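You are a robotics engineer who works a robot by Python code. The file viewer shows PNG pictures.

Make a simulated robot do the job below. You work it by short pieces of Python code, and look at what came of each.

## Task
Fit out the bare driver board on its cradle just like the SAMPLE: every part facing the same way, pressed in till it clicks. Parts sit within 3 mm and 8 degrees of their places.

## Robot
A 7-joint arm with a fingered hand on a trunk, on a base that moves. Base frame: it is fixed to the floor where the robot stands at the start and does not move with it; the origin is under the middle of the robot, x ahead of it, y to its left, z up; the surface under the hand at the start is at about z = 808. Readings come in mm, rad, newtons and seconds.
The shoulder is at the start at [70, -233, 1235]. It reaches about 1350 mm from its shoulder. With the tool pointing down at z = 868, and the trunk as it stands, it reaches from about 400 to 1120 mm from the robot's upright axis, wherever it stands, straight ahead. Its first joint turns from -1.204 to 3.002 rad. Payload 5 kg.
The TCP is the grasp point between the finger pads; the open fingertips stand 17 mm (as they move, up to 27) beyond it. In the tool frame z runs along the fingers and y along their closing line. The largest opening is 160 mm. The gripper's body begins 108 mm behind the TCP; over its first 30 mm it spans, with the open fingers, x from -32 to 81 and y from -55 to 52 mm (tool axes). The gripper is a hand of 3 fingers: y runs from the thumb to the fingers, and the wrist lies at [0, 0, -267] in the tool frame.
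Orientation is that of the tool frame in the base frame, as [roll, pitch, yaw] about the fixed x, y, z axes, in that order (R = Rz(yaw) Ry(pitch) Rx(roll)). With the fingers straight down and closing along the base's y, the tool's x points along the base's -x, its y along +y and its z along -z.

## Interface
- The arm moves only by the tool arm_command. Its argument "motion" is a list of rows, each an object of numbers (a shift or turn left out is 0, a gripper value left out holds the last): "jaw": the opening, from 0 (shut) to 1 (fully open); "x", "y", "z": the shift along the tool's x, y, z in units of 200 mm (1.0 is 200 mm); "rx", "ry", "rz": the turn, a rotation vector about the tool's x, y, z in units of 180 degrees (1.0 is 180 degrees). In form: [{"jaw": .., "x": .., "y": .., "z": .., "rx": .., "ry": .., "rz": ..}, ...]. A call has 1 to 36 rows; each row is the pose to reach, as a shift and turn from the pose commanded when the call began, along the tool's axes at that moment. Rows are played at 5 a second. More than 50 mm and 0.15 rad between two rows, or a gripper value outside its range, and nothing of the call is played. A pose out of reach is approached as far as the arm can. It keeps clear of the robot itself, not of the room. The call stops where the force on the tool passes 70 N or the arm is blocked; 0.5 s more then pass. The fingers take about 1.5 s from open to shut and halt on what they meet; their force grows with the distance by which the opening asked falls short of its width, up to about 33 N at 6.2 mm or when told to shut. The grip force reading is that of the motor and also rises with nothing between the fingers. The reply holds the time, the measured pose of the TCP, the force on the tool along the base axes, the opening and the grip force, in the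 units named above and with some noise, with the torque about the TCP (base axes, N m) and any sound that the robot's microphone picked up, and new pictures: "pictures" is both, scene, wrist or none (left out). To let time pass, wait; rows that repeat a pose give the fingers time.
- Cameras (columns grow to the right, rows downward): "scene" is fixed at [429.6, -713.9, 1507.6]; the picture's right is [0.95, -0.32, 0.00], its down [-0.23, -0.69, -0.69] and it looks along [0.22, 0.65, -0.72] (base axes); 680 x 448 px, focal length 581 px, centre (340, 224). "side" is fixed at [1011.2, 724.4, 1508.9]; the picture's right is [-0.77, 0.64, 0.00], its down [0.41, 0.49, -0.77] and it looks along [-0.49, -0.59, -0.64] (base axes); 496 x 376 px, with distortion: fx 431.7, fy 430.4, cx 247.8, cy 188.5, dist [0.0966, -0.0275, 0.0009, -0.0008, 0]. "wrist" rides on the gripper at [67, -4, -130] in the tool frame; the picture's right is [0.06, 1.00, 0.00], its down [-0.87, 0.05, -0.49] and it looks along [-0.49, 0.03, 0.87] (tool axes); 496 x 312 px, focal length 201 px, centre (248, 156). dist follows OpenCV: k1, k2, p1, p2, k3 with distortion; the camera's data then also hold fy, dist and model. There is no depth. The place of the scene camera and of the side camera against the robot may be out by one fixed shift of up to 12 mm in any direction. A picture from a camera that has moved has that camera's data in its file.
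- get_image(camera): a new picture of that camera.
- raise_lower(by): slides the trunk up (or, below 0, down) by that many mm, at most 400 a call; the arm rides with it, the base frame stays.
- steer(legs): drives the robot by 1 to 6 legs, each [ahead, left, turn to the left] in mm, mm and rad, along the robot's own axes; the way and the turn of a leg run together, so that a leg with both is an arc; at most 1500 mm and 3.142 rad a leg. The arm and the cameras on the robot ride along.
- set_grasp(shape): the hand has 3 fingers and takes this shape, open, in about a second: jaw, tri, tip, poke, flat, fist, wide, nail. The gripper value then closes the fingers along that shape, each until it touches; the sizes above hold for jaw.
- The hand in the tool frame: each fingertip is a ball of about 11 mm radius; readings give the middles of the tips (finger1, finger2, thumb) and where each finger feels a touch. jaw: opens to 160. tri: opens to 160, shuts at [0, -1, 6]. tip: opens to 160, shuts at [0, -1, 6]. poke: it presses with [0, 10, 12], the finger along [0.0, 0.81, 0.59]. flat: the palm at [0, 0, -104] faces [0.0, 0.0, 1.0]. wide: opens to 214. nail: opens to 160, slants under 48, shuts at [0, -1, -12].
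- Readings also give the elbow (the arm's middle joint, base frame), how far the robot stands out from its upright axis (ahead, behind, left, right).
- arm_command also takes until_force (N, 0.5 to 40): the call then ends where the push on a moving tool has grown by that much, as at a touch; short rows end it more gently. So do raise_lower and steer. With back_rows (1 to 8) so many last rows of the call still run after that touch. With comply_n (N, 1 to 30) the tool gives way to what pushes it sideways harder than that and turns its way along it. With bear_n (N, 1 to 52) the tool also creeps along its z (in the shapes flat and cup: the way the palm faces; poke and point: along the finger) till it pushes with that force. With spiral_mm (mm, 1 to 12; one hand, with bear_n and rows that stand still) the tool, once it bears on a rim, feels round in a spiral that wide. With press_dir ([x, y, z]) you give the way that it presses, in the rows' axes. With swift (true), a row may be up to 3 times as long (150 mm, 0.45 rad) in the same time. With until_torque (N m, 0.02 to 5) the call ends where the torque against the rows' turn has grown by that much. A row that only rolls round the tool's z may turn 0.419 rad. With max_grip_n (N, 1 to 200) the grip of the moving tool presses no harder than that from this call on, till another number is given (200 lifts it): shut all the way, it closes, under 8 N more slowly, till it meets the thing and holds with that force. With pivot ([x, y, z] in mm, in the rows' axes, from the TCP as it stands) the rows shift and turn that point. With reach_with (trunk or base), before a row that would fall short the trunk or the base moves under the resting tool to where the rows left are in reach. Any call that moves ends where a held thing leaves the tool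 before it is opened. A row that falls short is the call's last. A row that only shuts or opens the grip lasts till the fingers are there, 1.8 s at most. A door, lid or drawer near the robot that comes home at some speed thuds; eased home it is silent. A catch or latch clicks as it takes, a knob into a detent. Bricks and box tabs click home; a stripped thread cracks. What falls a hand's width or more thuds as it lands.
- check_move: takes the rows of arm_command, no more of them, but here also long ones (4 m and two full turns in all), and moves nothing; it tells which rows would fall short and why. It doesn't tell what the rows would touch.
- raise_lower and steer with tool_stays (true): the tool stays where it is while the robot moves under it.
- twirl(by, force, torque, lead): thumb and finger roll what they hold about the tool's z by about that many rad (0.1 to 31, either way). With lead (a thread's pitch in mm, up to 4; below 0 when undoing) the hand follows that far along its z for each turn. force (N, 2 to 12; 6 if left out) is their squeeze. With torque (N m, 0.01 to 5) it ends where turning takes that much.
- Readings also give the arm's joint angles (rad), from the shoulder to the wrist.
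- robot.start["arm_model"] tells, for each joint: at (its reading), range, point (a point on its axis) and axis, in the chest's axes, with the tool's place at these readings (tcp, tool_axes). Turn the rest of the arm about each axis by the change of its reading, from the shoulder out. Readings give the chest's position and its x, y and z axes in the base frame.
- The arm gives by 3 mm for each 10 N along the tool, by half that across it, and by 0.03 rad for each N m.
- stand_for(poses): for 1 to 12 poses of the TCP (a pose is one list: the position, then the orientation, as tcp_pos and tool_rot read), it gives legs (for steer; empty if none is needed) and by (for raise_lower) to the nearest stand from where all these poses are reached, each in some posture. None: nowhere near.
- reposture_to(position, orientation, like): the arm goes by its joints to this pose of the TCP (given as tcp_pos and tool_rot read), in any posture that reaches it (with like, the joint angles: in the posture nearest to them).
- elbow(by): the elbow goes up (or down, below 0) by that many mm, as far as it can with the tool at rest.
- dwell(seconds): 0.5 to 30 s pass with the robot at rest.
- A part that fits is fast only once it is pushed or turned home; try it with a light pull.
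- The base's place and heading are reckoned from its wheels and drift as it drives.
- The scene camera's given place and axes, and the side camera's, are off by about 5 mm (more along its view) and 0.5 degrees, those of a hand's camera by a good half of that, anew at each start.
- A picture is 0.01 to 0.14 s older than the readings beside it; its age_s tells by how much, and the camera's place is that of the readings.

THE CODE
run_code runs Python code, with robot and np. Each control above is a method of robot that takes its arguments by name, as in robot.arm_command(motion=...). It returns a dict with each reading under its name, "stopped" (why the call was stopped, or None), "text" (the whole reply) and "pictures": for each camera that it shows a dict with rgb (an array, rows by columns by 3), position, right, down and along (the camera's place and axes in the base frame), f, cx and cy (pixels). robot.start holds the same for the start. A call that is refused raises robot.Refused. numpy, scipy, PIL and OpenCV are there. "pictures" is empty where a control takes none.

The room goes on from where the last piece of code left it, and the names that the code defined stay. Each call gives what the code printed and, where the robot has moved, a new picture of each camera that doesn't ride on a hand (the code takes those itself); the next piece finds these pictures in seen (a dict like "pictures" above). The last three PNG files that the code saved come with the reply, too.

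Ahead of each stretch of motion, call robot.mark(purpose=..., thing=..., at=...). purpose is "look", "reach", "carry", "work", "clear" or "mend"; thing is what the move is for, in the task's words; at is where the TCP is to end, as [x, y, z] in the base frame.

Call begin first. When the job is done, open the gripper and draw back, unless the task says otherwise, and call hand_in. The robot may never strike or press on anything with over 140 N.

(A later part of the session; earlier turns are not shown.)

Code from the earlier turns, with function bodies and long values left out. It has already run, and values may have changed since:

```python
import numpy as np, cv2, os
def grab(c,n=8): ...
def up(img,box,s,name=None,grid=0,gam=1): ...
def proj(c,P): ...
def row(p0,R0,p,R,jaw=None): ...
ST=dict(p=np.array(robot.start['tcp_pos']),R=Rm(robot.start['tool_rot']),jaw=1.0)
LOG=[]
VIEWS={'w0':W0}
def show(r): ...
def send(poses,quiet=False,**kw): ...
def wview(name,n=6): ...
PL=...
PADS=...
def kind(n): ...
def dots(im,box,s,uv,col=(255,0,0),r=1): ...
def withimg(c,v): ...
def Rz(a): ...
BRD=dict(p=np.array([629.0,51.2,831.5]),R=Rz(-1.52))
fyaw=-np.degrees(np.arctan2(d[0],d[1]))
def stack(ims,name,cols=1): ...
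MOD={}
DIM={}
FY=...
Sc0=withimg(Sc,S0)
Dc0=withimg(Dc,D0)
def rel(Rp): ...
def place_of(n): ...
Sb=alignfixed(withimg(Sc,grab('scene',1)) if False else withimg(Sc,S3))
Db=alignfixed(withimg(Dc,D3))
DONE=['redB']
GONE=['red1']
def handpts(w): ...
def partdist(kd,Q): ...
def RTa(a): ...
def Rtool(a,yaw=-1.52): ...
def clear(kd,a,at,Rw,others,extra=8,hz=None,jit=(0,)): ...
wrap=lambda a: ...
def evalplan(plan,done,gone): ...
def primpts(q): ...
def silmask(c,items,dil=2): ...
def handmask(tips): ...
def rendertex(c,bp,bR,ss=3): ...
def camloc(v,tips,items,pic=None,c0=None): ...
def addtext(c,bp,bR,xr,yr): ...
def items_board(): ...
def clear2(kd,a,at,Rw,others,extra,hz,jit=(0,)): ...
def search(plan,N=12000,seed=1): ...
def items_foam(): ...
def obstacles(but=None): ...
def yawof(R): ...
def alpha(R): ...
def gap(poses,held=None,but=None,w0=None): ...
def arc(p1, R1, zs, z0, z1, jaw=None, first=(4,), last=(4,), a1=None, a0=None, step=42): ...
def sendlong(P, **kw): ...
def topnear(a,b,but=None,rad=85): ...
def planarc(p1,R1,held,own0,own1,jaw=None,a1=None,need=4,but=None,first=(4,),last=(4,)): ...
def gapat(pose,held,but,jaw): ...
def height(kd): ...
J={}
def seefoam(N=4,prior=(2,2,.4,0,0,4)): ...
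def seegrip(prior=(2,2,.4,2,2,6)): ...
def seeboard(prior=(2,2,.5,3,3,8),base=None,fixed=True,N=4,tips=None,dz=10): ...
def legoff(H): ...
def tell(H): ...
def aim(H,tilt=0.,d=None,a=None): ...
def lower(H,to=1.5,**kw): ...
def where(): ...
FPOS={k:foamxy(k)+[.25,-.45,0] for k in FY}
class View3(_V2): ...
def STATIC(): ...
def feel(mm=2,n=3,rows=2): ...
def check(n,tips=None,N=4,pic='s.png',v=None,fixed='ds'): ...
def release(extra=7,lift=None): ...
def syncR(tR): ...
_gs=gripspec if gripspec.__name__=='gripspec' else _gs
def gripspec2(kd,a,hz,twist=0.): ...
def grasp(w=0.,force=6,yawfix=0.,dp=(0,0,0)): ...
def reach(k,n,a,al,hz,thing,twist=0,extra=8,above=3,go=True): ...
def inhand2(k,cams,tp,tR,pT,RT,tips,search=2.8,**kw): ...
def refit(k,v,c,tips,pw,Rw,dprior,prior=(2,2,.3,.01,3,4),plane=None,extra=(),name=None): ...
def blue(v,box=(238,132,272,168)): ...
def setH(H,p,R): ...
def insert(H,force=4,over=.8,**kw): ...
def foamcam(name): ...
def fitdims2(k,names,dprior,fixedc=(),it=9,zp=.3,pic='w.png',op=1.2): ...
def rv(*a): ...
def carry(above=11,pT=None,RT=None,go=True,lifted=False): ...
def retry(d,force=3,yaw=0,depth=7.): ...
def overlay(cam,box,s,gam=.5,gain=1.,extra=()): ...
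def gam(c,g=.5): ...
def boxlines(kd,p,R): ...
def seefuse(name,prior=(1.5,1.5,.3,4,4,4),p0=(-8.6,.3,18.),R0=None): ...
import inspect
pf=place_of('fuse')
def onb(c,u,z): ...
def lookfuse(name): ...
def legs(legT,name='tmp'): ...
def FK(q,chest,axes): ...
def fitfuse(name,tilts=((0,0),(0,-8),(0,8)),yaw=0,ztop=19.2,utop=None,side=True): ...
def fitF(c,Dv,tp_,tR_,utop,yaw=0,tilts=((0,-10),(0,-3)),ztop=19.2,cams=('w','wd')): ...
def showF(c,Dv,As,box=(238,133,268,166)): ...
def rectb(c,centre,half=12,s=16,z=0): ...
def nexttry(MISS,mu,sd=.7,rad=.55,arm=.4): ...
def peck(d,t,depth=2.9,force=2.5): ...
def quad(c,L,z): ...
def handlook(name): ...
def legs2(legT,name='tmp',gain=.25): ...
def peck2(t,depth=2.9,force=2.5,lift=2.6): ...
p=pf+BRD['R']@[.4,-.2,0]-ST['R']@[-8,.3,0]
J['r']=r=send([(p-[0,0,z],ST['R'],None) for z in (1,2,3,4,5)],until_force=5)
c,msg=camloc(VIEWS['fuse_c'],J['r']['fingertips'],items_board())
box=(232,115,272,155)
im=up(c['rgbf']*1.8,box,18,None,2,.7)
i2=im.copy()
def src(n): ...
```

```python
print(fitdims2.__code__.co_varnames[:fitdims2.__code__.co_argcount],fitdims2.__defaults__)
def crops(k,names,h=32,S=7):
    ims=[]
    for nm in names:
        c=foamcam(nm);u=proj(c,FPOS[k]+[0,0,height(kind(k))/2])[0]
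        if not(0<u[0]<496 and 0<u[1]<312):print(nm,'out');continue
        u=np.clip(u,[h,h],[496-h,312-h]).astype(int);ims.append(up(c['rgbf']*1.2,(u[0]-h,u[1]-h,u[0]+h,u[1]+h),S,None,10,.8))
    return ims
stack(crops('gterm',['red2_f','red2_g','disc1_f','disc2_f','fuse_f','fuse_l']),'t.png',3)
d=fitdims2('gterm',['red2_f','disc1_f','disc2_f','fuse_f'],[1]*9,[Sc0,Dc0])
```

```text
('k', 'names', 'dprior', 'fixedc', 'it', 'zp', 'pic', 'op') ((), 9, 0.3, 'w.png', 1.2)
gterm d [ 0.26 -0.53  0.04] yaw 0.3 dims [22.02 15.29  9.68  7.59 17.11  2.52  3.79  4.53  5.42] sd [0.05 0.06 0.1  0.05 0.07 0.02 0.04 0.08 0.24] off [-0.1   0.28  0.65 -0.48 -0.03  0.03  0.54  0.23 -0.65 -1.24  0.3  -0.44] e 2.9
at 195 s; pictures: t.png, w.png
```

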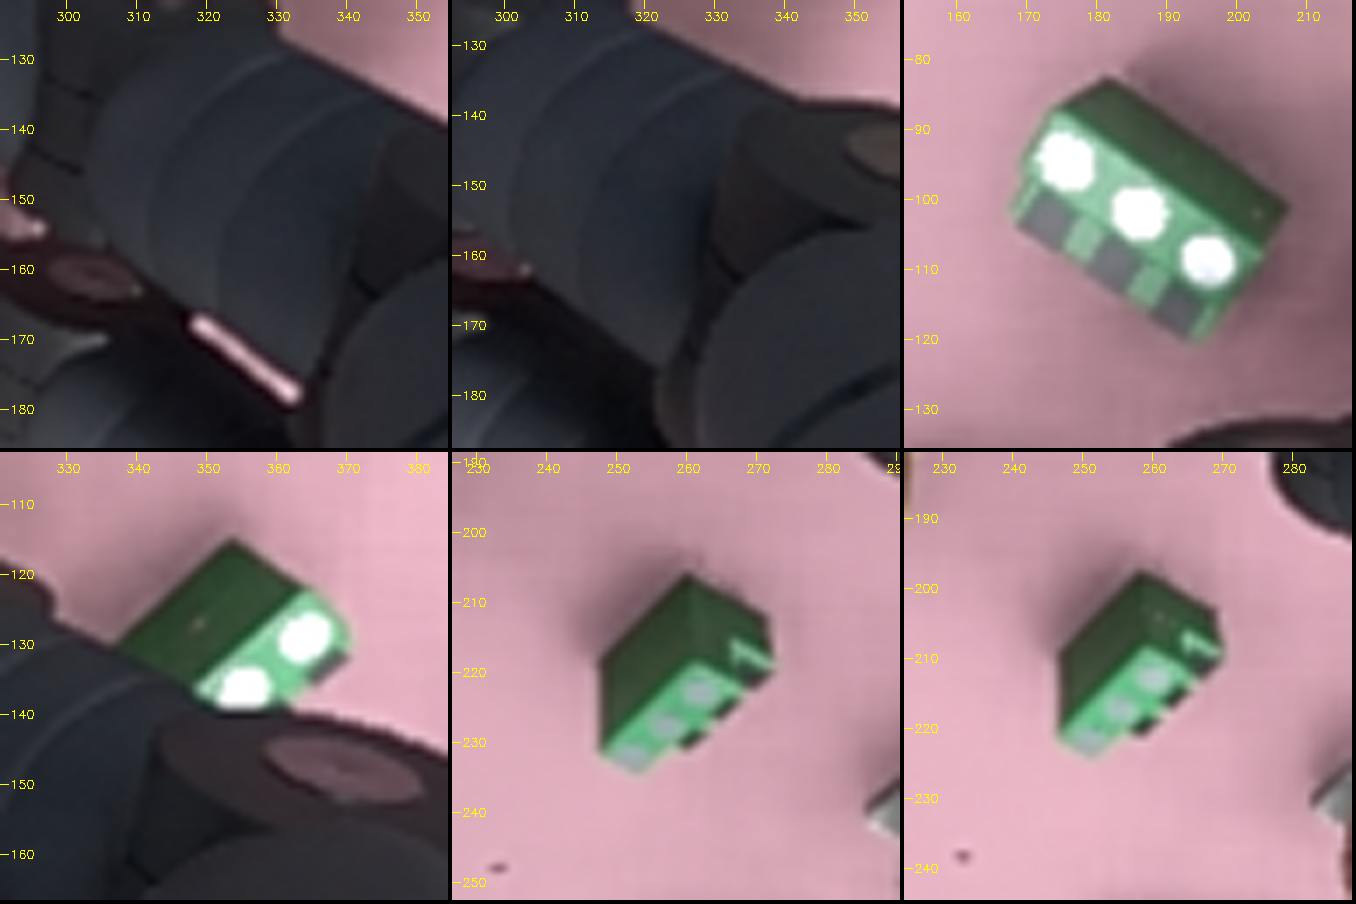

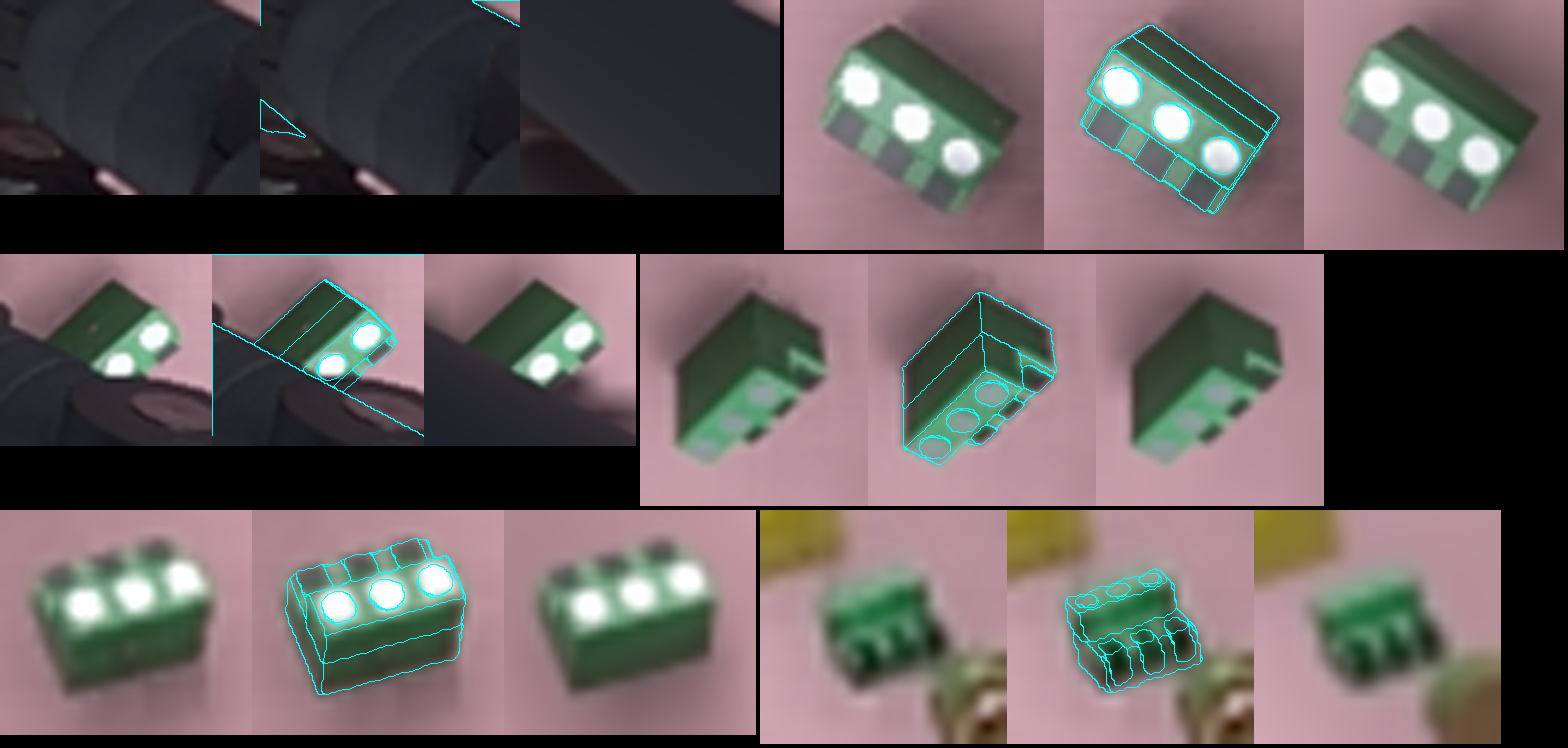

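```python
DIM['gterm']=[float(x) for x in d]
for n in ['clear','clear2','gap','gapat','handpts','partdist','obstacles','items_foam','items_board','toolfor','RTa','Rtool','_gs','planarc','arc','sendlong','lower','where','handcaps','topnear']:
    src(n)
```

```text
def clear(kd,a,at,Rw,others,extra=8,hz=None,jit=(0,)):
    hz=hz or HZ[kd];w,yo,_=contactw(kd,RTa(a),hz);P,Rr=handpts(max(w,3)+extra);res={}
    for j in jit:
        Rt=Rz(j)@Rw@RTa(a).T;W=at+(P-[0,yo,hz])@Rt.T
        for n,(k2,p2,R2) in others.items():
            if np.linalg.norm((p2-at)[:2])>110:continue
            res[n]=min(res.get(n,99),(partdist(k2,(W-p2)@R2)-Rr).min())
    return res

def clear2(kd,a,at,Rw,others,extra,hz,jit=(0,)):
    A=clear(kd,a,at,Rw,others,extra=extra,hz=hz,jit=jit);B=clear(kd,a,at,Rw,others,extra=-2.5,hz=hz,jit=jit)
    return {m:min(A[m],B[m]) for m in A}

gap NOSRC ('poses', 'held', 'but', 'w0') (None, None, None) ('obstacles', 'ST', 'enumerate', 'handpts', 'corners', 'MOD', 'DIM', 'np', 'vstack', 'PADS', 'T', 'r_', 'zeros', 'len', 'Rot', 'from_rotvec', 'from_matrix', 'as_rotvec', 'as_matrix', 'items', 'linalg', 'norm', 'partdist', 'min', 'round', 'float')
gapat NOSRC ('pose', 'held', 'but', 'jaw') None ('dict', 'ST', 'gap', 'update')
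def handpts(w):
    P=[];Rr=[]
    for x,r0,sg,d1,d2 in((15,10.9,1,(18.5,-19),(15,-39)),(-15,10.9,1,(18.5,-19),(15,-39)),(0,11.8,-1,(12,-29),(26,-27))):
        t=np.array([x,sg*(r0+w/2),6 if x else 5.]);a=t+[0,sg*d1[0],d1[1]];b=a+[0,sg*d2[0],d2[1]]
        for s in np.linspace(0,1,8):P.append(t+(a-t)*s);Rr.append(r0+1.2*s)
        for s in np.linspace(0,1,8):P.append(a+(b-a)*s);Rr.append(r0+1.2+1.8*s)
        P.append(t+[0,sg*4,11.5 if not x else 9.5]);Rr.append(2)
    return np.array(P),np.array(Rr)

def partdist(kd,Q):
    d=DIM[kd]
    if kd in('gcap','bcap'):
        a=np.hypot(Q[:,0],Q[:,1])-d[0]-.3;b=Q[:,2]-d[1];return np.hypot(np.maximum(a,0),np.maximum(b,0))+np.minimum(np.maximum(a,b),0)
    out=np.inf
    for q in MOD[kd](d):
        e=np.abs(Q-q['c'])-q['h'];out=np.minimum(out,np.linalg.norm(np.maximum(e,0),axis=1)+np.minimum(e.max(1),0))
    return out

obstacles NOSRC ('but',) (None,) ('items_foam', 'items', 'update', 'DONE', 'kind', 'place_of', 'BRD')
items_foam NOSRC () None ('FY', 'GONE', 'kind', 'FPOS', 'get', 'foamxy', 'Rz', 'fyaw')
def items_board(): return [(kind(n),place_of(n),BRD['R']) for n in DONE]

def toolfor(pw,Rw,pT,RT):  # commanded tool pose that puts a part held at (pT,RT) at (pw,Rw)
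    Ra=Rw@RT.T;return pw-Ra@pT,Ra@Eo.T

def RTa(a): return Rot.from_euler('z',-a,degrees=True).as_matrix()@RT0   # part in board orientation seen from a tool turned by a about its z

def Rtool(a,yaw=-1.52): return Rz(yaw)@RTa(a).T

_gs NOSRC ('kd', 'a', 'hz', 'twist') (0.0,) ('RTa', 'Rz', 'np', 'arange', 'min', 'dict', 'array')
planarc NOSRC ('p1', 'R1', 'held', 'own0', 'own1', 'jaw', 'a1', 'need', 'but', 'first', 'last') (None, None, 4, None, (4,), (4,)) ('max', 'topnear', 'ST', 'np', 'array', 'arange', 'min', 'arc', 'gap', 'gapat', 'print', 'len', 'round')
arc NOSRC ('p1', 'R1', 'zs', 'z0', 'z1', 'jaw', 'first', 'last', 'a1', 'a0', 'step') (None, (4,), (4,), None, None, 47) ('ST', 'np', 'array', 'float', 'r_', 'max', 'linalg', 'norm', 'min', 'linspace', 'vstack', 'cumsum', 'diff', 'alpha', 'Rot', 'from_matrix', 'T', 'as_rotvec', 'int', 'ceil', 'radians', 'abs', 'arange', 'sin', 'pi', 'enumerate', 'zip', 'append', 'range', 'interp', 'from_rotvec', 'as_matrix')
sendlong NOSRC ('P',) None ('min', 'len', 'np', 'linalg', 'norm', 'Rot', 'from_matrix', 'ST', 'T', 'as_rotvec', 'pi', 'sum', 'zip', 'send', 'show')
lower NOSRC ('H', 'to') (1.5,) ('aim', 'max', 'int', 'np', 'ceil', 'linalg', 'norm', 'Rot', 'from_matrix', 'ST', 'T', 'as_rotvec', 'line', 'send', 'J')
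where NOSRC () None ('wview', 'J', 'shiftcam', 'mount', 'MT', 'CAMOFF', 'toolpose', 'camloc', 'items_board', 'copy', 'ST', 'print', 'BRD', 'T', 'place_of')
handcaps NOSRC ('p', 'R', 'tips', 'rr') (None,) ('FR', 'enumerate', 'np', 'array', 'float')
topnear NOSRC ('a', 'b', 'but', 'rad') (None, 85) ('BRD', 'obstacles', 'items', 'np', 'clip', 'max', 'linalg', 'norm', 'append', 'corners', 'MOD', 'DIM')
at 195 s; pictures: none, as the robot has not moved
```

```python
GOFF={'gterm':np.array([0,-3.6,0.]),'orange':np.array([0,3.6,0.])}
def gripspec3(kd,a,hz,twist=0.):
    if abs(twist)<15:return _gs(kd,a,hz,twist)
    RT=RTa(a)@Rz(twist);s=np.sign(twist);x0=7.7*s;ys=np.arange(45,-8,-.02);o=[];off=GOFF.get(kd,np.zeros(3))
    for x,r,z,sg in((15*s,10.9,6,1),(0,11.8,5,-1)):
        dd=partdist(kd,np.c_[x-x0+0*ys,sg*ys,z-hz+0*ys]@RT+off)-r;o.append(ys[np.nonzero(dd<0)[0][0]])
    w=o[0]+o[1]-22.7;return dict(RT=RT,pT=np.array([x0,10.9+w/2-o[0],hz])-RT@off,w=w,kd=kd)
gripspec=gripspec3
def clr(g,at,Rw,others,ws):
    res={}
    for w in ws:
        P,Rr=handpts(w);Rt=Rw@g['RT'].T;W=at+(P-g['pT'])@Rt.T
        for n,(k2,p2,R2) in others.items():
            if np.linalg.norm((p2-at)[:2])<120:res[n]=min(res.get(n,99),(partdist(k2,(W-p2)@R2)-Rr).min())
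    return {k:round(float(v),1) for k,v in sorted(res.items(),key=lambda x:x[1]) if v<8}
def options(k,n,opts,hz,done=None,gone=None,extra=7,under=7):
    kd=kind(k);done=DONE if done is None else done;gone=GONE if gone is None else gone
    ob={m:(kind(m),place_of(m),BRD['R']) for m in done};of={m:(kind(m),FPOS[m],Rz(fyaw+FY[m])) for m in FY if m not in gone and m!=k}
    for a,al,tw in opts:
        g=gripspec(kd,a,hz,tw);ws=(g['w']+extra,max(g['w']-under,0))
        print(k,n,'a',a,'al',al,'tw',tw,'w',round(g['w'],1),'board',clr(g,place_of(n),BRD['R'],ob,ws),'foam',clr(g,FPOS[k],Rz(fyaw+a-al),of,ws))
options('gterm','gterm',[(0,0,21),(0,0,-21),(180,180,-21),(180,180,21),(-90,-90,0),(90,90,0)],19.)
print(DIM['disc'],height('disc'))
```

```text
gterm gterm a 0 al 0 tw 21 w 19.4 board {'discB': -4.7} foam {'hs1': 6.2}
gterm gterm a 0 al 0 tw -21 w 19.4 board {'fuse': -4.8, 'discB': -4.7} foam {'ybox1': 3.5}
gterm gterm a 180 al 180 tw -21 w 19.4 board {'discB': -1.3} foam {}
gterm gterm a 180 al 180 tw 21 w 19.4 board {'fuse': -8.8, 'discB': -1.3} foam {'ybox1': 3.5}
gterm gterm a -90 al -90 tw 0 w 14.0 board {'fuse': 0.2} foam {'ybox1': 4.3, 'toroid': 6.0}
gterm gterm a 90 al 90 tw 0 w 14.0 board {'fuse': -4.2} foam {'toroid': -1.5}
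[5.2, 17.3, 9.9, 1.2] 18.55
at 195 s; pictures: none, as the robot has not moved
```

```python
def tryposes(L):
    # L: list of (p,alpha); rows in steps so that the turn goes the intended way
    P=[];p0=ST['p'];a0=alpha(ST['R'])
    for p,a in L:
        n=max(2,int(abs(a-a0)/40)+1)
        for s in np.linspace(0,1,n+1)[1:]:P.append((p0+(np.array(p)-p0)*s,Rtool(a0+(a-a0)*s),None))
        p0=np.array(p,float);a0=a
    r=robot.check_move(motion=[row(ST['p'],ST['R'],*q) for q in P]);print(len(P),r['text'][:600])
print(alpha(ST['R']),alpha(Rtool(159)),J['r']["joints allow a turn about the tool's z of"],J['r']['joint angles'])
tryposes([((623,-348,890),159),((623,-348,833),159),((623,-348,890),159),((674,154,890),159),((674,154,850),159)])
tryposes([((687,-187,890),180),((687,-187,843),180)])
```

```text
-36.42874324739432 159.01999999999998 [3.491, -2.618] [1.85, 0.145, -1.925, 1.784, -1.232, 0.211, -0.553]
13 would fall short: row 5, 6, 7, 8, 9, 10, 11, 12, 13 (row 5: joint 3, 7 at its end (1 is at the shoulder); short by 15.0 mm and 0.838 rad; another posture of the arm reaches the last pose; with reach_with the robot looks for a place from which the rows are in reach)
fingertips at the last pose, as now bent (base frame): [[684.0, 173.0, 844.0], [694.0, 145.0, 844.0], [659.0, 148.0, 845.0]]
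8 would fall short: row 5, 6, 7, 8 (row 5: joint 3, 7 at its end (1 is at the shoulder); short by 9.0 mm and 0.75 rad; another posture of the arm reaches the last pose; with reach_with the robot looks for a place from which the rows are in reach)
fingertips at the last pose, as now bent (base frame): [[702.0, -173.0, 837.0], [701.0, -203.0, 837.0], [669.0, -187.0, 838.0]]
at 195 s; pictures: scene, side
```

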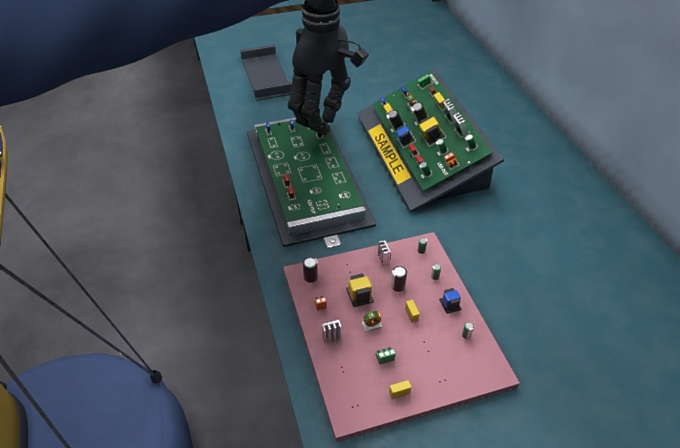

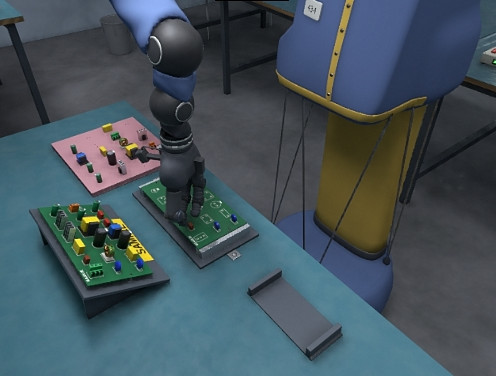

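```python
tryposes([((623,-348,890),-201),((623,-348,833),-201),((623,-348,890),-201),((674,154,890),-201),((674,154,850),-201)])
P=reach('gterm','gterm',-180,-180,19.2,'green terminal block',twist=-21,extra=8,above=3,go=False)
print(len(P));print([(np.round(p).tolist(),round(alpha(R)),j) for p,R,j in P])
```

```text
13 would fall short: row 4, 5, 6, 7, 8, 9, 10, 11, 12, 13 (row 4: joint 3, 7 at its end (1 is at the shoulder); short by 15.0 mm and 0.087 rad; another posture of the arm reaches the last pose; with reach_with the robot looks for a place from which the rows are in reach)
fingertips at the last pose, as now bent (base frame): [[684.0, 173.0, 844.0], [694.0, 145.0, 844.0], [659.0, 148.0, 845.0]]
grip [-4.34  1.24 19.2 ] w 19.4 tcp [ 620.71 -344.18  833.2 ] alpha 159
path rows 22 top 878 gap (10.4, 'f_toroid', 21)
would fall short: row 16, 17, 18, 19, 20, 21, 22 (row 16: joint 3, 7 at its end (1 is at the shoulder); short by 21.0 mm and 0.14 rad; another posture of the arm reaches the last pose; with reach_with the robot looks for a place from which the rows are in reach)
22
[([678.0, 99.0, 879.0], -45, None), ([676.0, 84.0, 880.0], -53, np.float64(0.17137499999995323)), ([674.0, 67.0, 880.0], -61, None), ([671.0, 48.0, 880.0], -69, None), ([668.0, 26.0, 880.0], -78, None), ([665.0, 1.0, 880.0], -86, None), ([662.0, -27.0, 880.0], -94, None), ([658.0, -57.0, 880.0], -102, None), ([654.0, -89.0, 880.0], -111, None), ([649.0, -121.0, 880.0], -119, None), ([645.0, -154.0, 880.0], -127, None), ([641.0, -186.0, 880.0], -135, None), ([637.0, -216.0, 880.0], -144, None), ([634.0, -244.0, 880.0], -152, None), ([630.0, -269.0, 880.0], -160, None), ([628.0, -291.0, 880.0], -168, None), ([625.0, -310.0, 880.0], -177, None), ([623.0, -327.0, 876.0], 175, None), ([621.0, -340.0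, 869.0], 167, None), ([621.0, -344.0, 856.0], 159, None), ([621.0, -344.0, 841.0], 159, None), ([621.0, -344.0, 836.0], 159, None)]
at 195 s; pictures: scene, side
```

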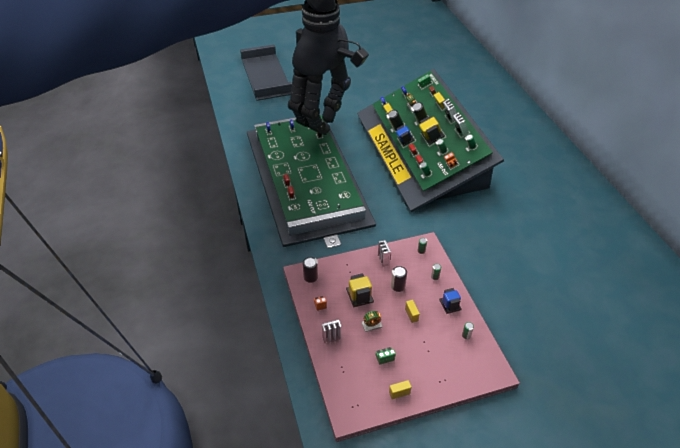

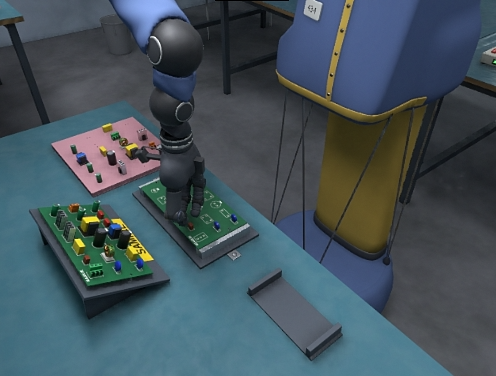

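```python
def tryposes(L):
    rows=[];p0=ST['p'];a00=a0=alpha(ST['R'])
    for p,a in L:
        n=max(2,int(abs(a-a0)/40)+1)
        for s in np.linspace(0,1,n+1)[1:]:
            aa=a0+(a-a0)*s;q=row(ST['p'],ST['R'],p0+(np.array(p)-p0)*s,Rtool(aa),None);v=np.array([q.get('rx',0),q.get('ry',0),q.get('rz',0)])
            if abs(aa-a00)>180:v=v*(1-2/np.linalg.norm(v));q.update(rx=v[0],ry=v[1],rz=v[2])
            rows.append(q)
        p0=np.array(p,float);a0=a
    r=robot.check_move(motion=rows);print(len(rows),r['text'][:400].split('\n')[0])
for a in (159,165,170):tryposes([((621,-344,890),a),((621,-344,833),a),((621,-344,890),a),((672,158,890),a),((672,158,850),a)])
for a in (170,180):tryposes([((687,-187,890),a),((687,-187,843),a)])
print(row(ST['p'],ST['R'],ST['p'],Rtool(0),None))
```

```text
13 every row is in reach
14 every row is in reach
14 every row is in reach
8 every row is in reach
8 every row is in reach
{'x': 0.0, 'y': 0.0, 'z': 0.0, 'rx': 0.005423721403148324, 'ry': -0.006500579741467193, 'rz': 0.20243245772905136}
at 195 s; pictures: scene, side
```

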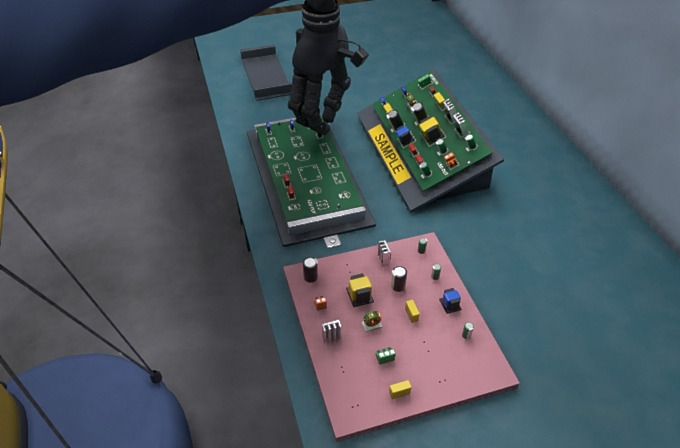

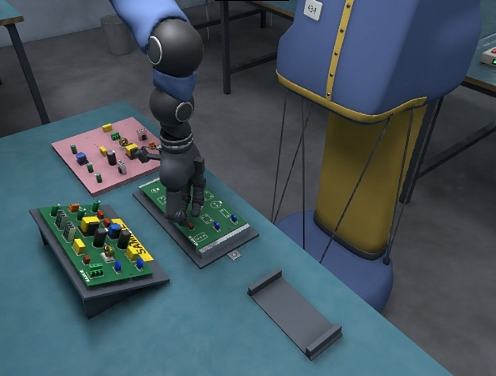

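```python
def rowsfor(poses):
    rows=[];vp=np.zeros(3)
    for p,R,j in poses:
        q=row(ST['p'],ST['R'],p,R,j);v=np.array([q['rx'],q['ry'],q['rz']]);n=np.linalg.norm(v)
        if n>.5 and np.linalg.norm(v*(1-2/n)-vp)<np.linalg.norm(v-vp):v=v*(1-2/n);q.update(rx=float(v[0]),ry=float(v[1]),rz=float(v[2]))
        vp=v;rows.append(q)
    return rows
def send(poses,quiet=False,**kw):
    r=robot.arm_command(motion=rowsfor(poses),**kw)
    ST['p']=np.array(poses[-1][0],float);ST['R']=poses[-1][1]
    js=[j for _,_,j in poses if j is not None]
    if js: ST['jaw']=js[-1]
    LOG.append((dict(ST),kw,{k:v for k,v in r.items() if k!='pictures'}))
    if not quiet: show(r)
    return r
_sendlong=sendlong
def sendlong(P): return send(P) if len(P)<=36 else _sendlong(P)
P=reach('gterm','gterm',180,180,19.2,'green terminal block',twist=-21,extra=8,above=3,go=False)
t=robot.check_move(motion=rowsfor(P))['text'].split('\n')[0];print(len(P),t)
if 'every row' in t:reach('gterm','gterm',180,180,19.2,'green terminal block',twist=-21,extra=8,above=3)
```

```text
grip [-4.34  1.24 19.2 ] w 19.4 tcp [ 620.71 -344.18  833.2 ] alpha 159
path rows 26 top 878 gap (10.4, 'f_toroid', 25)
would fall short: row 23, 24, 25, 26 (row 23: joint 3, 7 at its end (1 is at the shoulder); short by 3.0 mm and 0.995 rad; another posture of the arm reaches the last pose; with reach_with the robot looks for a place from which the rows are in reach)
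26 every row is in reach
grip [-4.34  1.24 19.2 ] w 19.4 tcp [ 620.71 -344.18  833.2 ] alpha 159
path rows 26 top 878 gap (10.4, 'f_toroid', 25)
t 200.8 tcp [619.7, -344.2, 835.6] err [-1.01 -0.02 -0.6 ] rot err deg [ 0.13 -0.07 -0.3 ] F [0.0, 0.8, 0.0] T [0.03, 0.02, 0.01] w 28.6 ff 0.1 stop None
   | joints allow a turn about the tool's z of: [0.698, -5.236]
foam: part in tool [-3.29  1.73 20.47] want [-4.34  1.24 19.2 ] yaw off [-0.32  0.03  0.23] e 2.1 tips [ 15.07  23.61 -14.82  23.96  -0.32 -26.09] world [0.32 0.14 0.25]
at 201 s; pictures: scene, side, s.png, w.png
```

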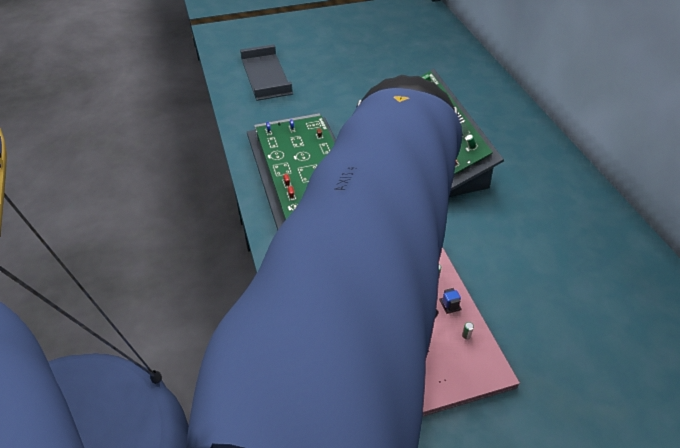

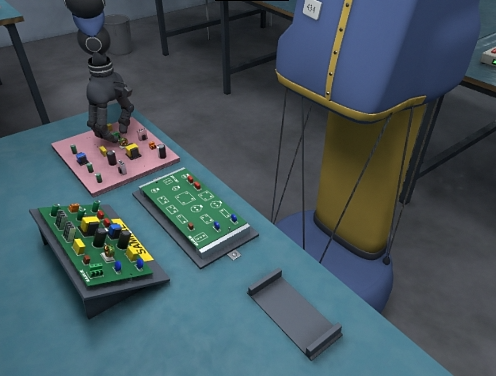

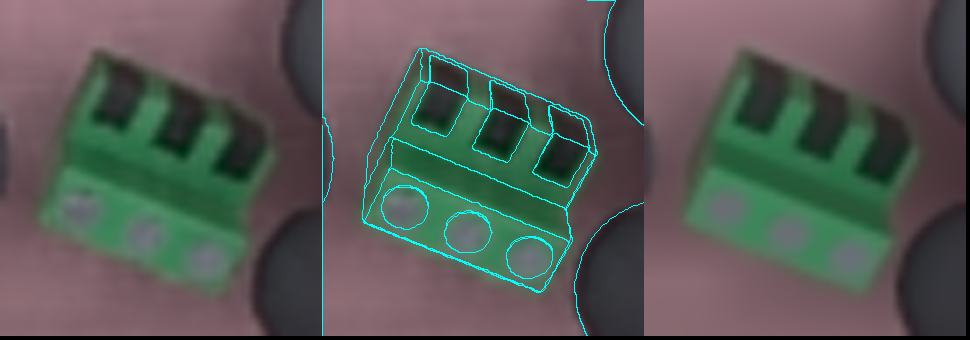

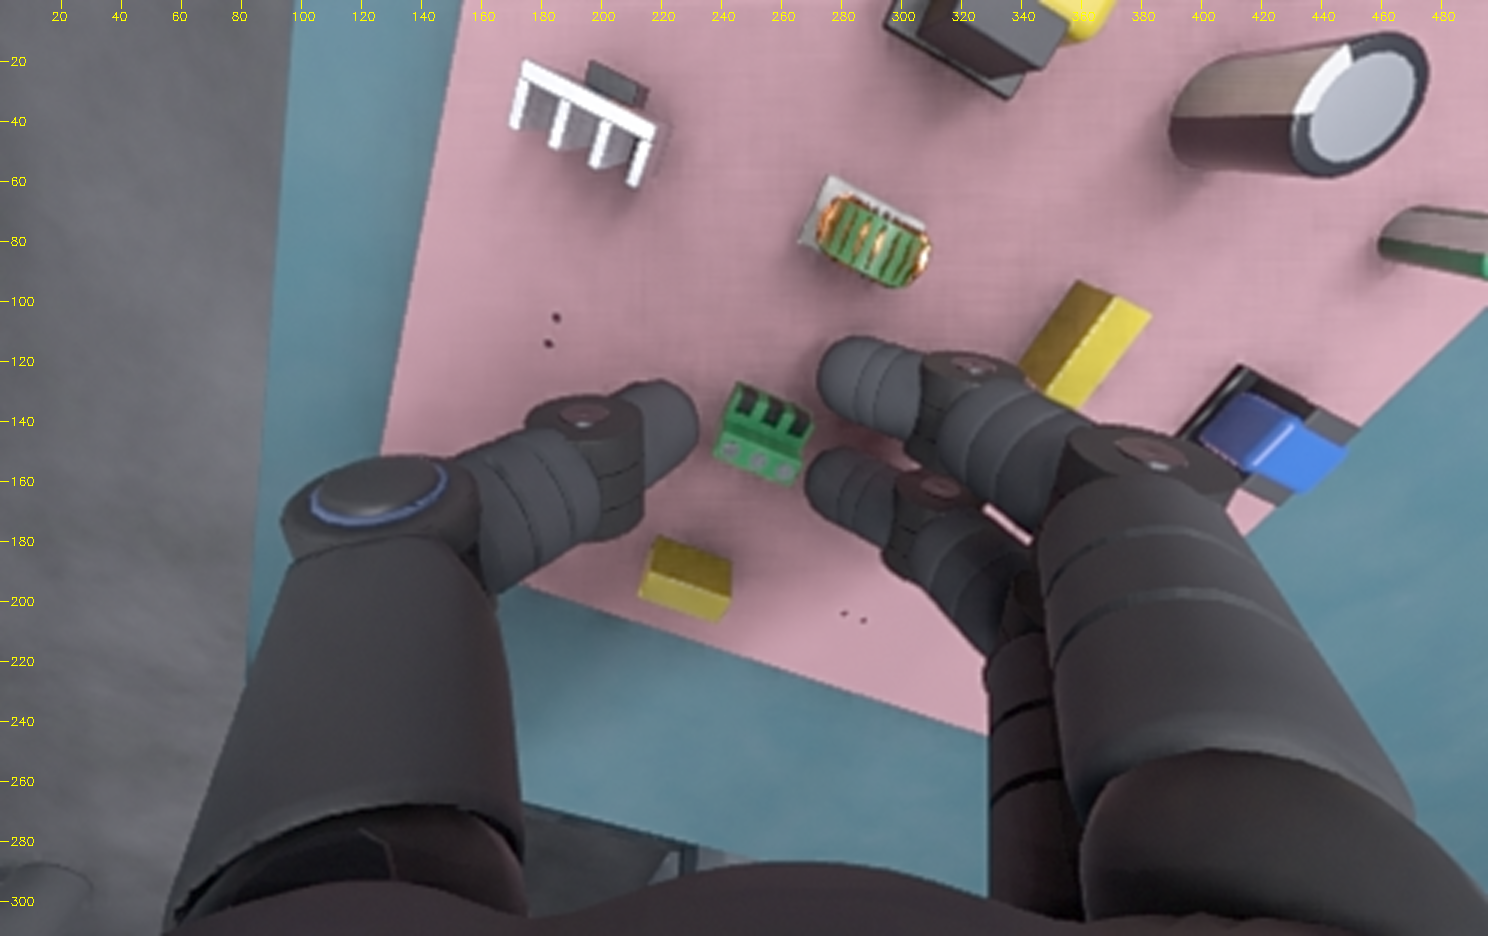

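```python
grasp(w=12.,force=8);G=seegrip()
```

```text
t 202.2 tcp [618.8, -341.7, 834.7] err [-2.23  2.44  1.23] rot err deg [ 0.17 -0.18 -0.25] F [-0.2, 0.6, 0.4] T [-0.01, 0.03, -0.02] w 19.3 ff 6.1 stop None
   | mean force: [0.2, -0.02, 0.39]
   | touch: [-, [-12.2, 12.0, 5.6], [-3.8, -10.0, 4.5]]
   | joints allow a turn about the tool's z of: [0.698, -5.236]
[[14.9, 16.8, 5.2], [-14.5, 19.9, 6.1], [0.0, -19.2, 3.9]]
gripped: in tool [-5.    0.52 19.1 ] turn [-1.05  1.13 -1.77] e 2.2 tips [ 15.16  16.37 -14.46  18.7    0.26 -19.71]
at 202 s; pictures: scene, side, d.png
```

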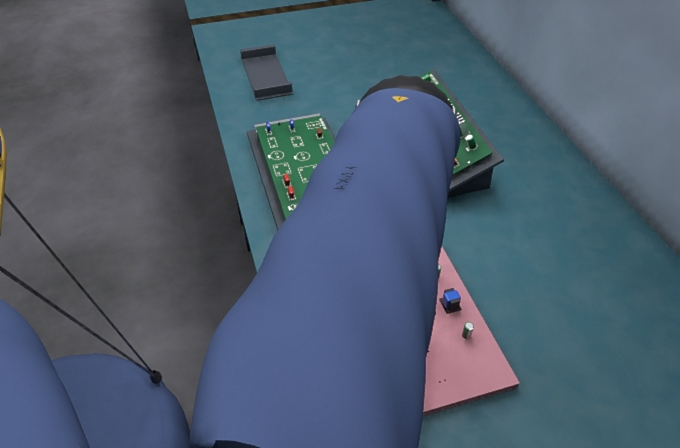

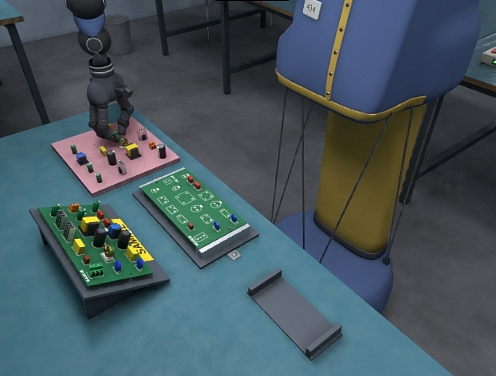

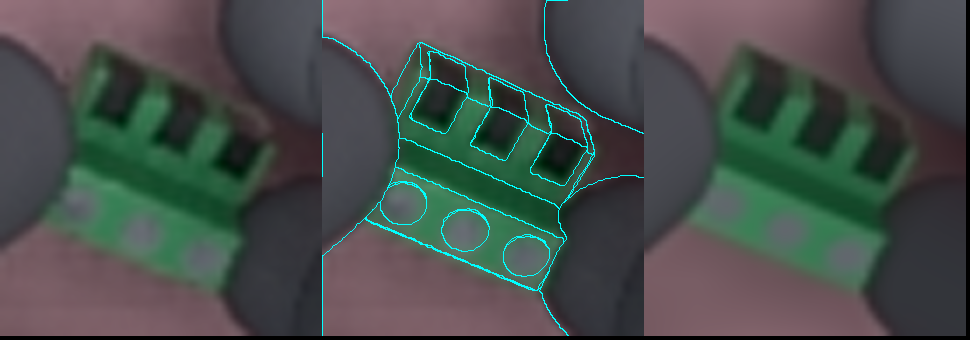

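```python
carry(above=10.5,pT=G['p'],RT=J['g']['RT']@Rz(-1.5));H=seeboard()
```

```text
path rows 20 top 885 gap (9.6, 'discB', 19)
t 206.5 tcp [672.2, 160.4, 863.6] err [0.72 1.52 2.5 ] rot err deg [-0.13 -0.35 -0.3 ] F [0.6, 0.4, -0.7] T [-0.04, 0.0, -0.01] w 15.1 ff 3.4 stop None
   | touch: [-, [-11.4, 11.0, 6.7], [-3.5, -10.4, 4.6]]
   | joints allow a turn about the tool's z of: [0.175, -6.109]
[[14.9, 16.3, 5.5], [-14.9, 18.6, 7.8], [-0.1, -18.8, 5.2]]
cam shift [-2.61  1.26  0.12] turn [-0.43  0.31  0.03] sd [0.05 0.04 0.13] n 4555 ncc 0.91 | tool [673.15 160.7  861.88] cmd err [1.67 1.82 0.78]
part in tool [-4.29  0.61 19.32] [ 1.5   0.49 -0.74] sd [0.04 0.07 0.13 0.51 0.49 0.35] e 3.1 
  LEGS off [1.38 2.55 4.59] turn [1.13 0.5  0.64]
at 207 s; pictures: scene, side, s.png
```

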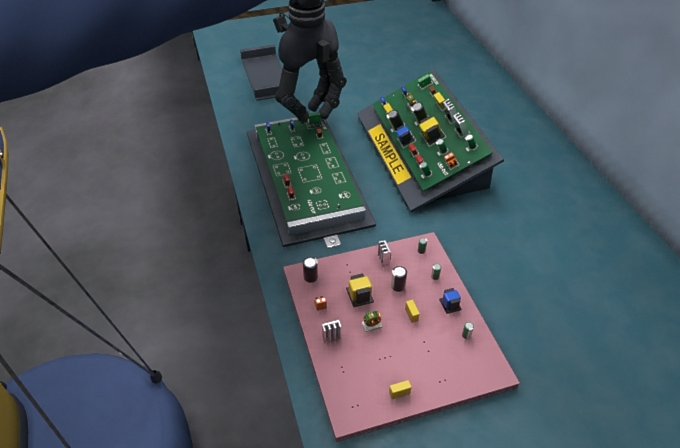

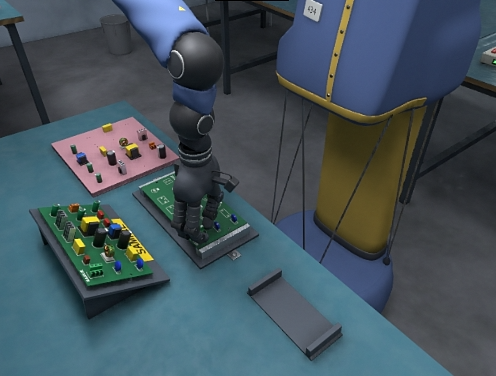

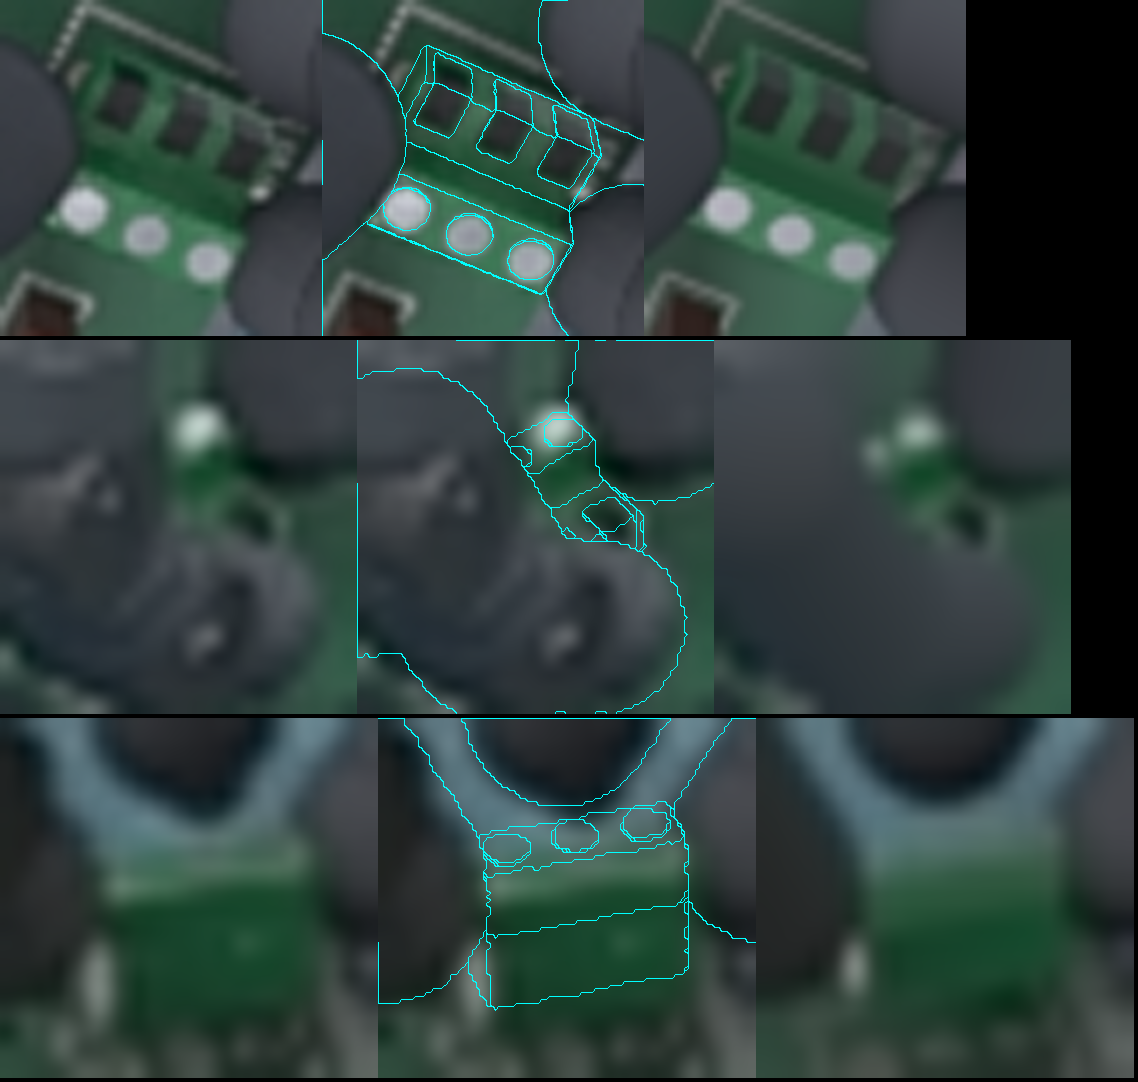

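```python
def wire(kd,p,R,n=14):
    L=[]
    for q in MOD[kd](DIM[kd]):
        c_,h_=np.array(q['c']),np.array(q['h']);t=np.linspace(-1,1,n)
        for ax in range(3):
            for s1 in (-1,1):
                for s2 in (-1,1):
                    e=np.zeros((n,3));e[:,ax]=t;e[:,(ax+1)%3]=s1;e[:,(ax+2)%3]=s2;L.append(c_+e*h_)
        if len(L)>=24:break
    return p+np.vstack(L)@R.T
def allpads():return np.array([place_of(n)+BRD['R']@[x,y,0] for n in PL for x,y in PADS[kind(n)]])
def crosscheck(H,h=22,name=None):
    v=wview('tmp',6);c,msg=camloc(v,J['r']['fingertips'],items_board());ims=[]
    for cam,hh in ((c,h*1.6),(withimg(Sb,grab('scene',12)),h),(withimg(Db,grab('side',12)),h*.8)):
        hh=int(hh);u=proj(cam,H['pw'])[0].astype(int);box=(u[0]-hh,u[1]-hh,u[0]+hh,u[1]+hh);S=int(300/hh);im=up(cam['rgbf']*1.3,box,S,None,5,.7);ims.append(im.copy())
        dots(im,box,S,proj(cam,wire(J['kd'],H['pw'],H['Rw'])),(0,255,255),1);dots(im,box,S,proj(cam,allpads()),(255,0,0),2)
        dots(im,box,S,proj(cam,np.array([H['pw']+H['Rw']@[x,y,-z] for x,y in PADS[J['kd']] for z in np.linspace(0,6.5,6)])),(255,255,0),1)
        if 'fuse' in DONE:dots(im,box,S,proj(cam,wire('fuse',pf,BRD['R'])),(255,0,255),1)
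        ims.append(im)
    stack(ims[0::2]+ims[1::2],'s.png',3)
crosscheck(H)
```

```text
at 207 s; pictures: s.png
```

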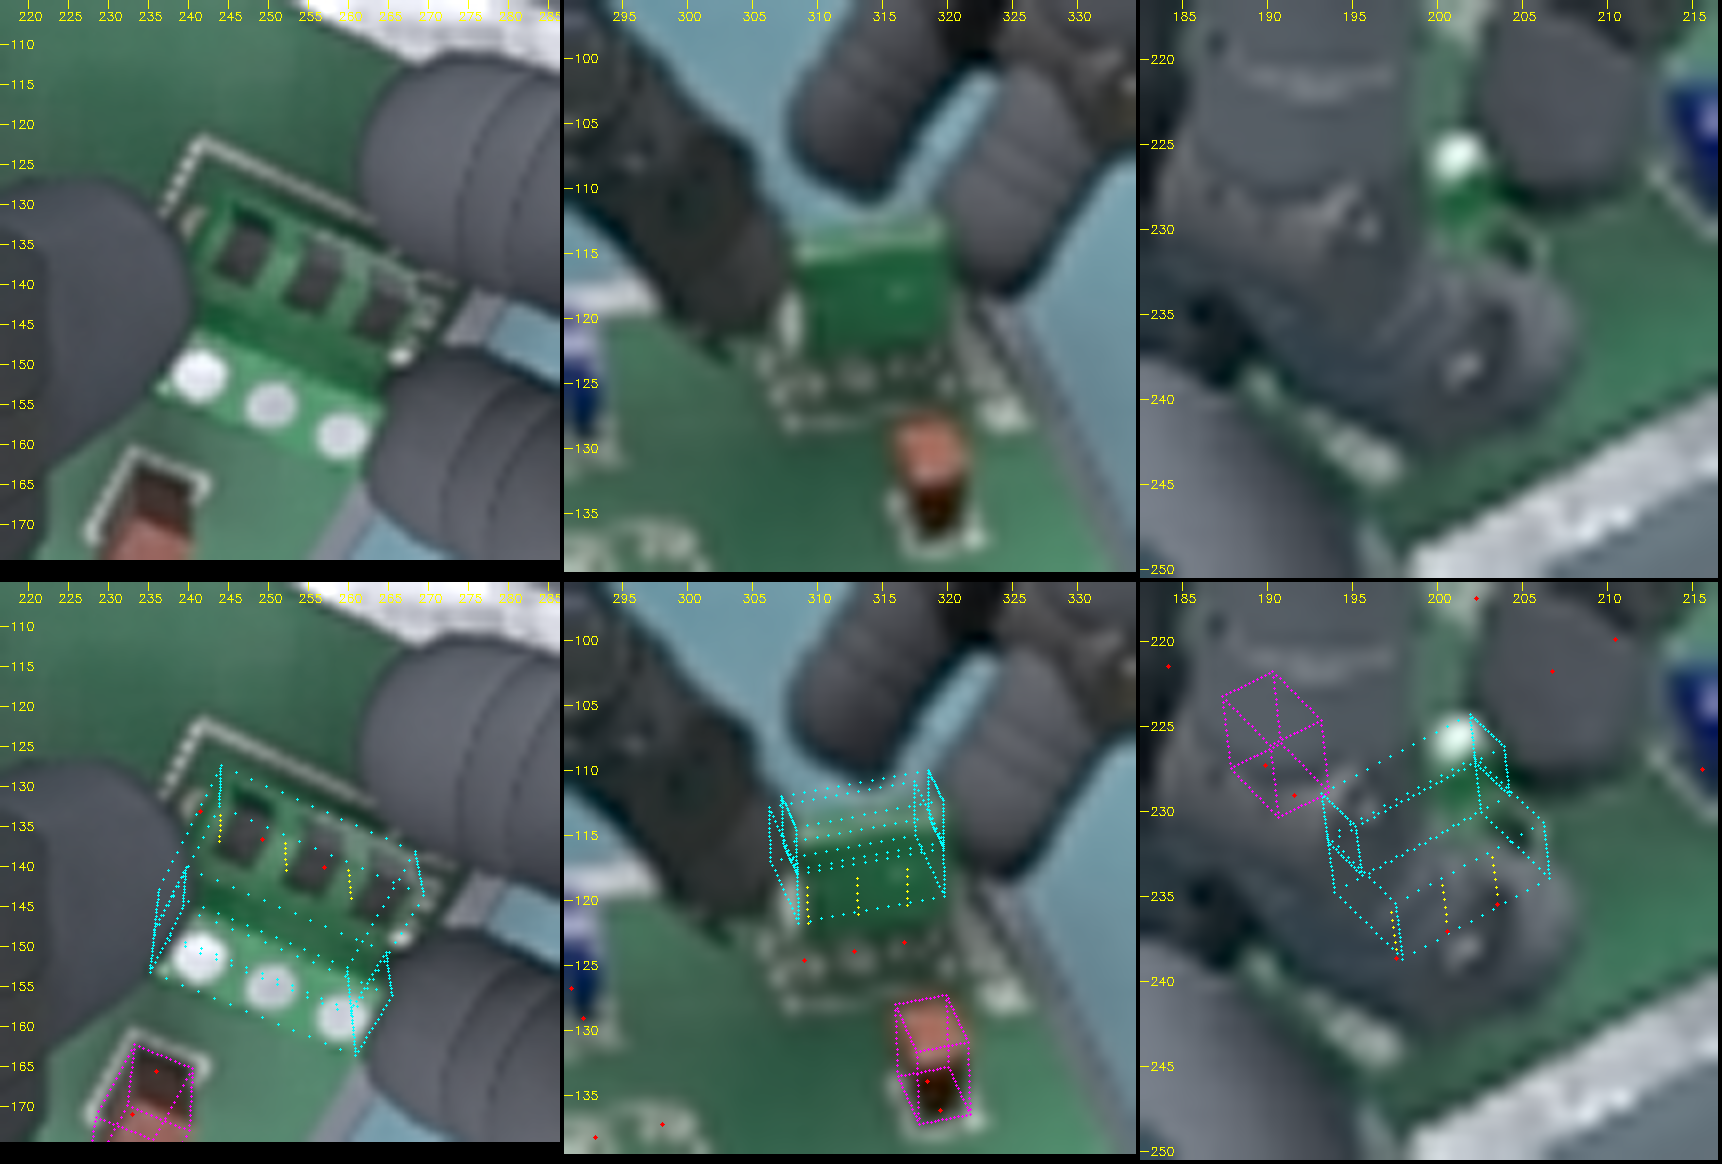

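```python
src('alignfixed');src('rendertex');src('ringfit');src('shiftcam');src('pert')
def padpos(nm,n,tips=[[15,15,5],[-15,15,6],[0,-16,5]]):
    c,_=camloc(VIEWS[nm],tips,items_board());out=[]
    for x,y in PADS[kind(n)]:
        a=rectb(c,place_of(n)+BRD['R']@[x,y,0],half=3,s=10).mean(-1);g=np.arange(-3,3,.1);X,Y=np.meshgrid(g,g[::-1])
        def f(q):
            r=np.hypot(X-q[0],Y-q[1]);m=r<2.9;A_=np.c_[np.exp(-((r-1.55)/.75)**2).ravel(),np.exp(-(r/.8)**2).ravel(),np.ones(r.size)];w=np.clip((2.9-r)*3,0,1).ravel()
            co=np.linalg.lstsq(A_*w[:,None],a.ravel()*w,rcond=None)[0];return (A_@co-a.ravel())*w
        from scipy.optimize import least_squares
        s=least_squares(f,[0,0]);out.append([x+s.x[0],y+s.x[1],np.sqrt(np.mean(s.fun**2))])
    return np.round(out,2).tolist()
for nm in ['discB_b30','discB_c','discA_c','discA_b36']:print(nm,padpos(nm,'gterm'),padpos(nm,'fuse'))
```

```text
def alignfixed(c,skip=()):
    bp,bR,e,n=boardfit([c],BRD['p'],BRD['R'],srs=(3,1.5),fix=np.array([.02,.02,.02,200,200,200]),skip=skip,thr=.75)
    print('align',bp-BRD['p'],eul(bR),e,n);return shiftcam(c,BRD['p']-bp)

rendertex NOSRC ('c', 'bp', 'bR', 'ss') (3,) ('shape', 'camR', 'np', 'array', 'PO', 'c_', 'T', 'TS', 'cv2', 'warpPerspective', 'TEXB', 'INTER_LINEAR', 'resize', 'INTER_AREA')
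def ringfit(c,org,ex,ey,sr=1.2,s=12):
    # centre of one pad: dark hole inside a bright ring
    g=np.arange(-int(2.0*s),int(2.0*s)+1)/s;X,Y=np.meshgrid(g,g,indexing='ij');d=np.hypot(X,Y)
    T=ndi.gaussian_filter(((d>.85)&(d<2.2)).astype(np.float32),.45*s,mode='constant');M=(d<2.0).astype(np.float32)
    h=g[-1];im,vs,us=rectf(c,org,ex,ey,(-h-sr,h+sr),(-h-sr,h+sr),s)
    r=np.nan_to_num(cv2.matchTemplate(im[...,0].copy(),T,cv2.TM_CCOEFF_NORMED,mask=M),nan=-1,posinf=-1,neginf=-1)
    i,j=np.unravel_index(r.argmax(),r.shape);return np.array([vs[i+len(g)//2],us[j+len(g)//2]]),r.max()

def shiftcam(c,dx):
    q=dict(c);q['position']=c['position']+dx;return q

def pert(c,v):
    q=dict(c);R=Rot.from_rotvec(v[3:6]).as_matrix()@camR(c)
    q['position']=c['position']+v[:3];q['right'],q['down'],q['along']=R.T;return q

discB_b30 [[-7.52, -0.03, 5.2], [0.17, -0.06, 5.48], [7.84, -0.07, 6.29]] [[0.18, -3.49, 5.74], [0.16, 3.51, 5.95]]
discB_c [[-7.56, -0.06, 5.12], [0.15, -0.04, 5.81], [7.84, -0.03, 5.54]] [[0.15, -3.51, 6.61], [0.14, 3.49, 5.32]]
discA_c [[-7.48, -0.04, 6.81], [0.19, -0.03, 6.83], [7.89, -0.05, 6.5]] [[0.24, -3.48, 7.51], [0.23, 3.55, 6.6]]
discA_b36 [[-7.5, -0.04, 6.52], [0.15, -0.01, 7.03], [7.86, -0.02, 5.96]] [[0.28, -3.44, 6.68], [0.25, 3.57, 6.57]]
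at 207 s; pictures: none, as the robot has not moved
```

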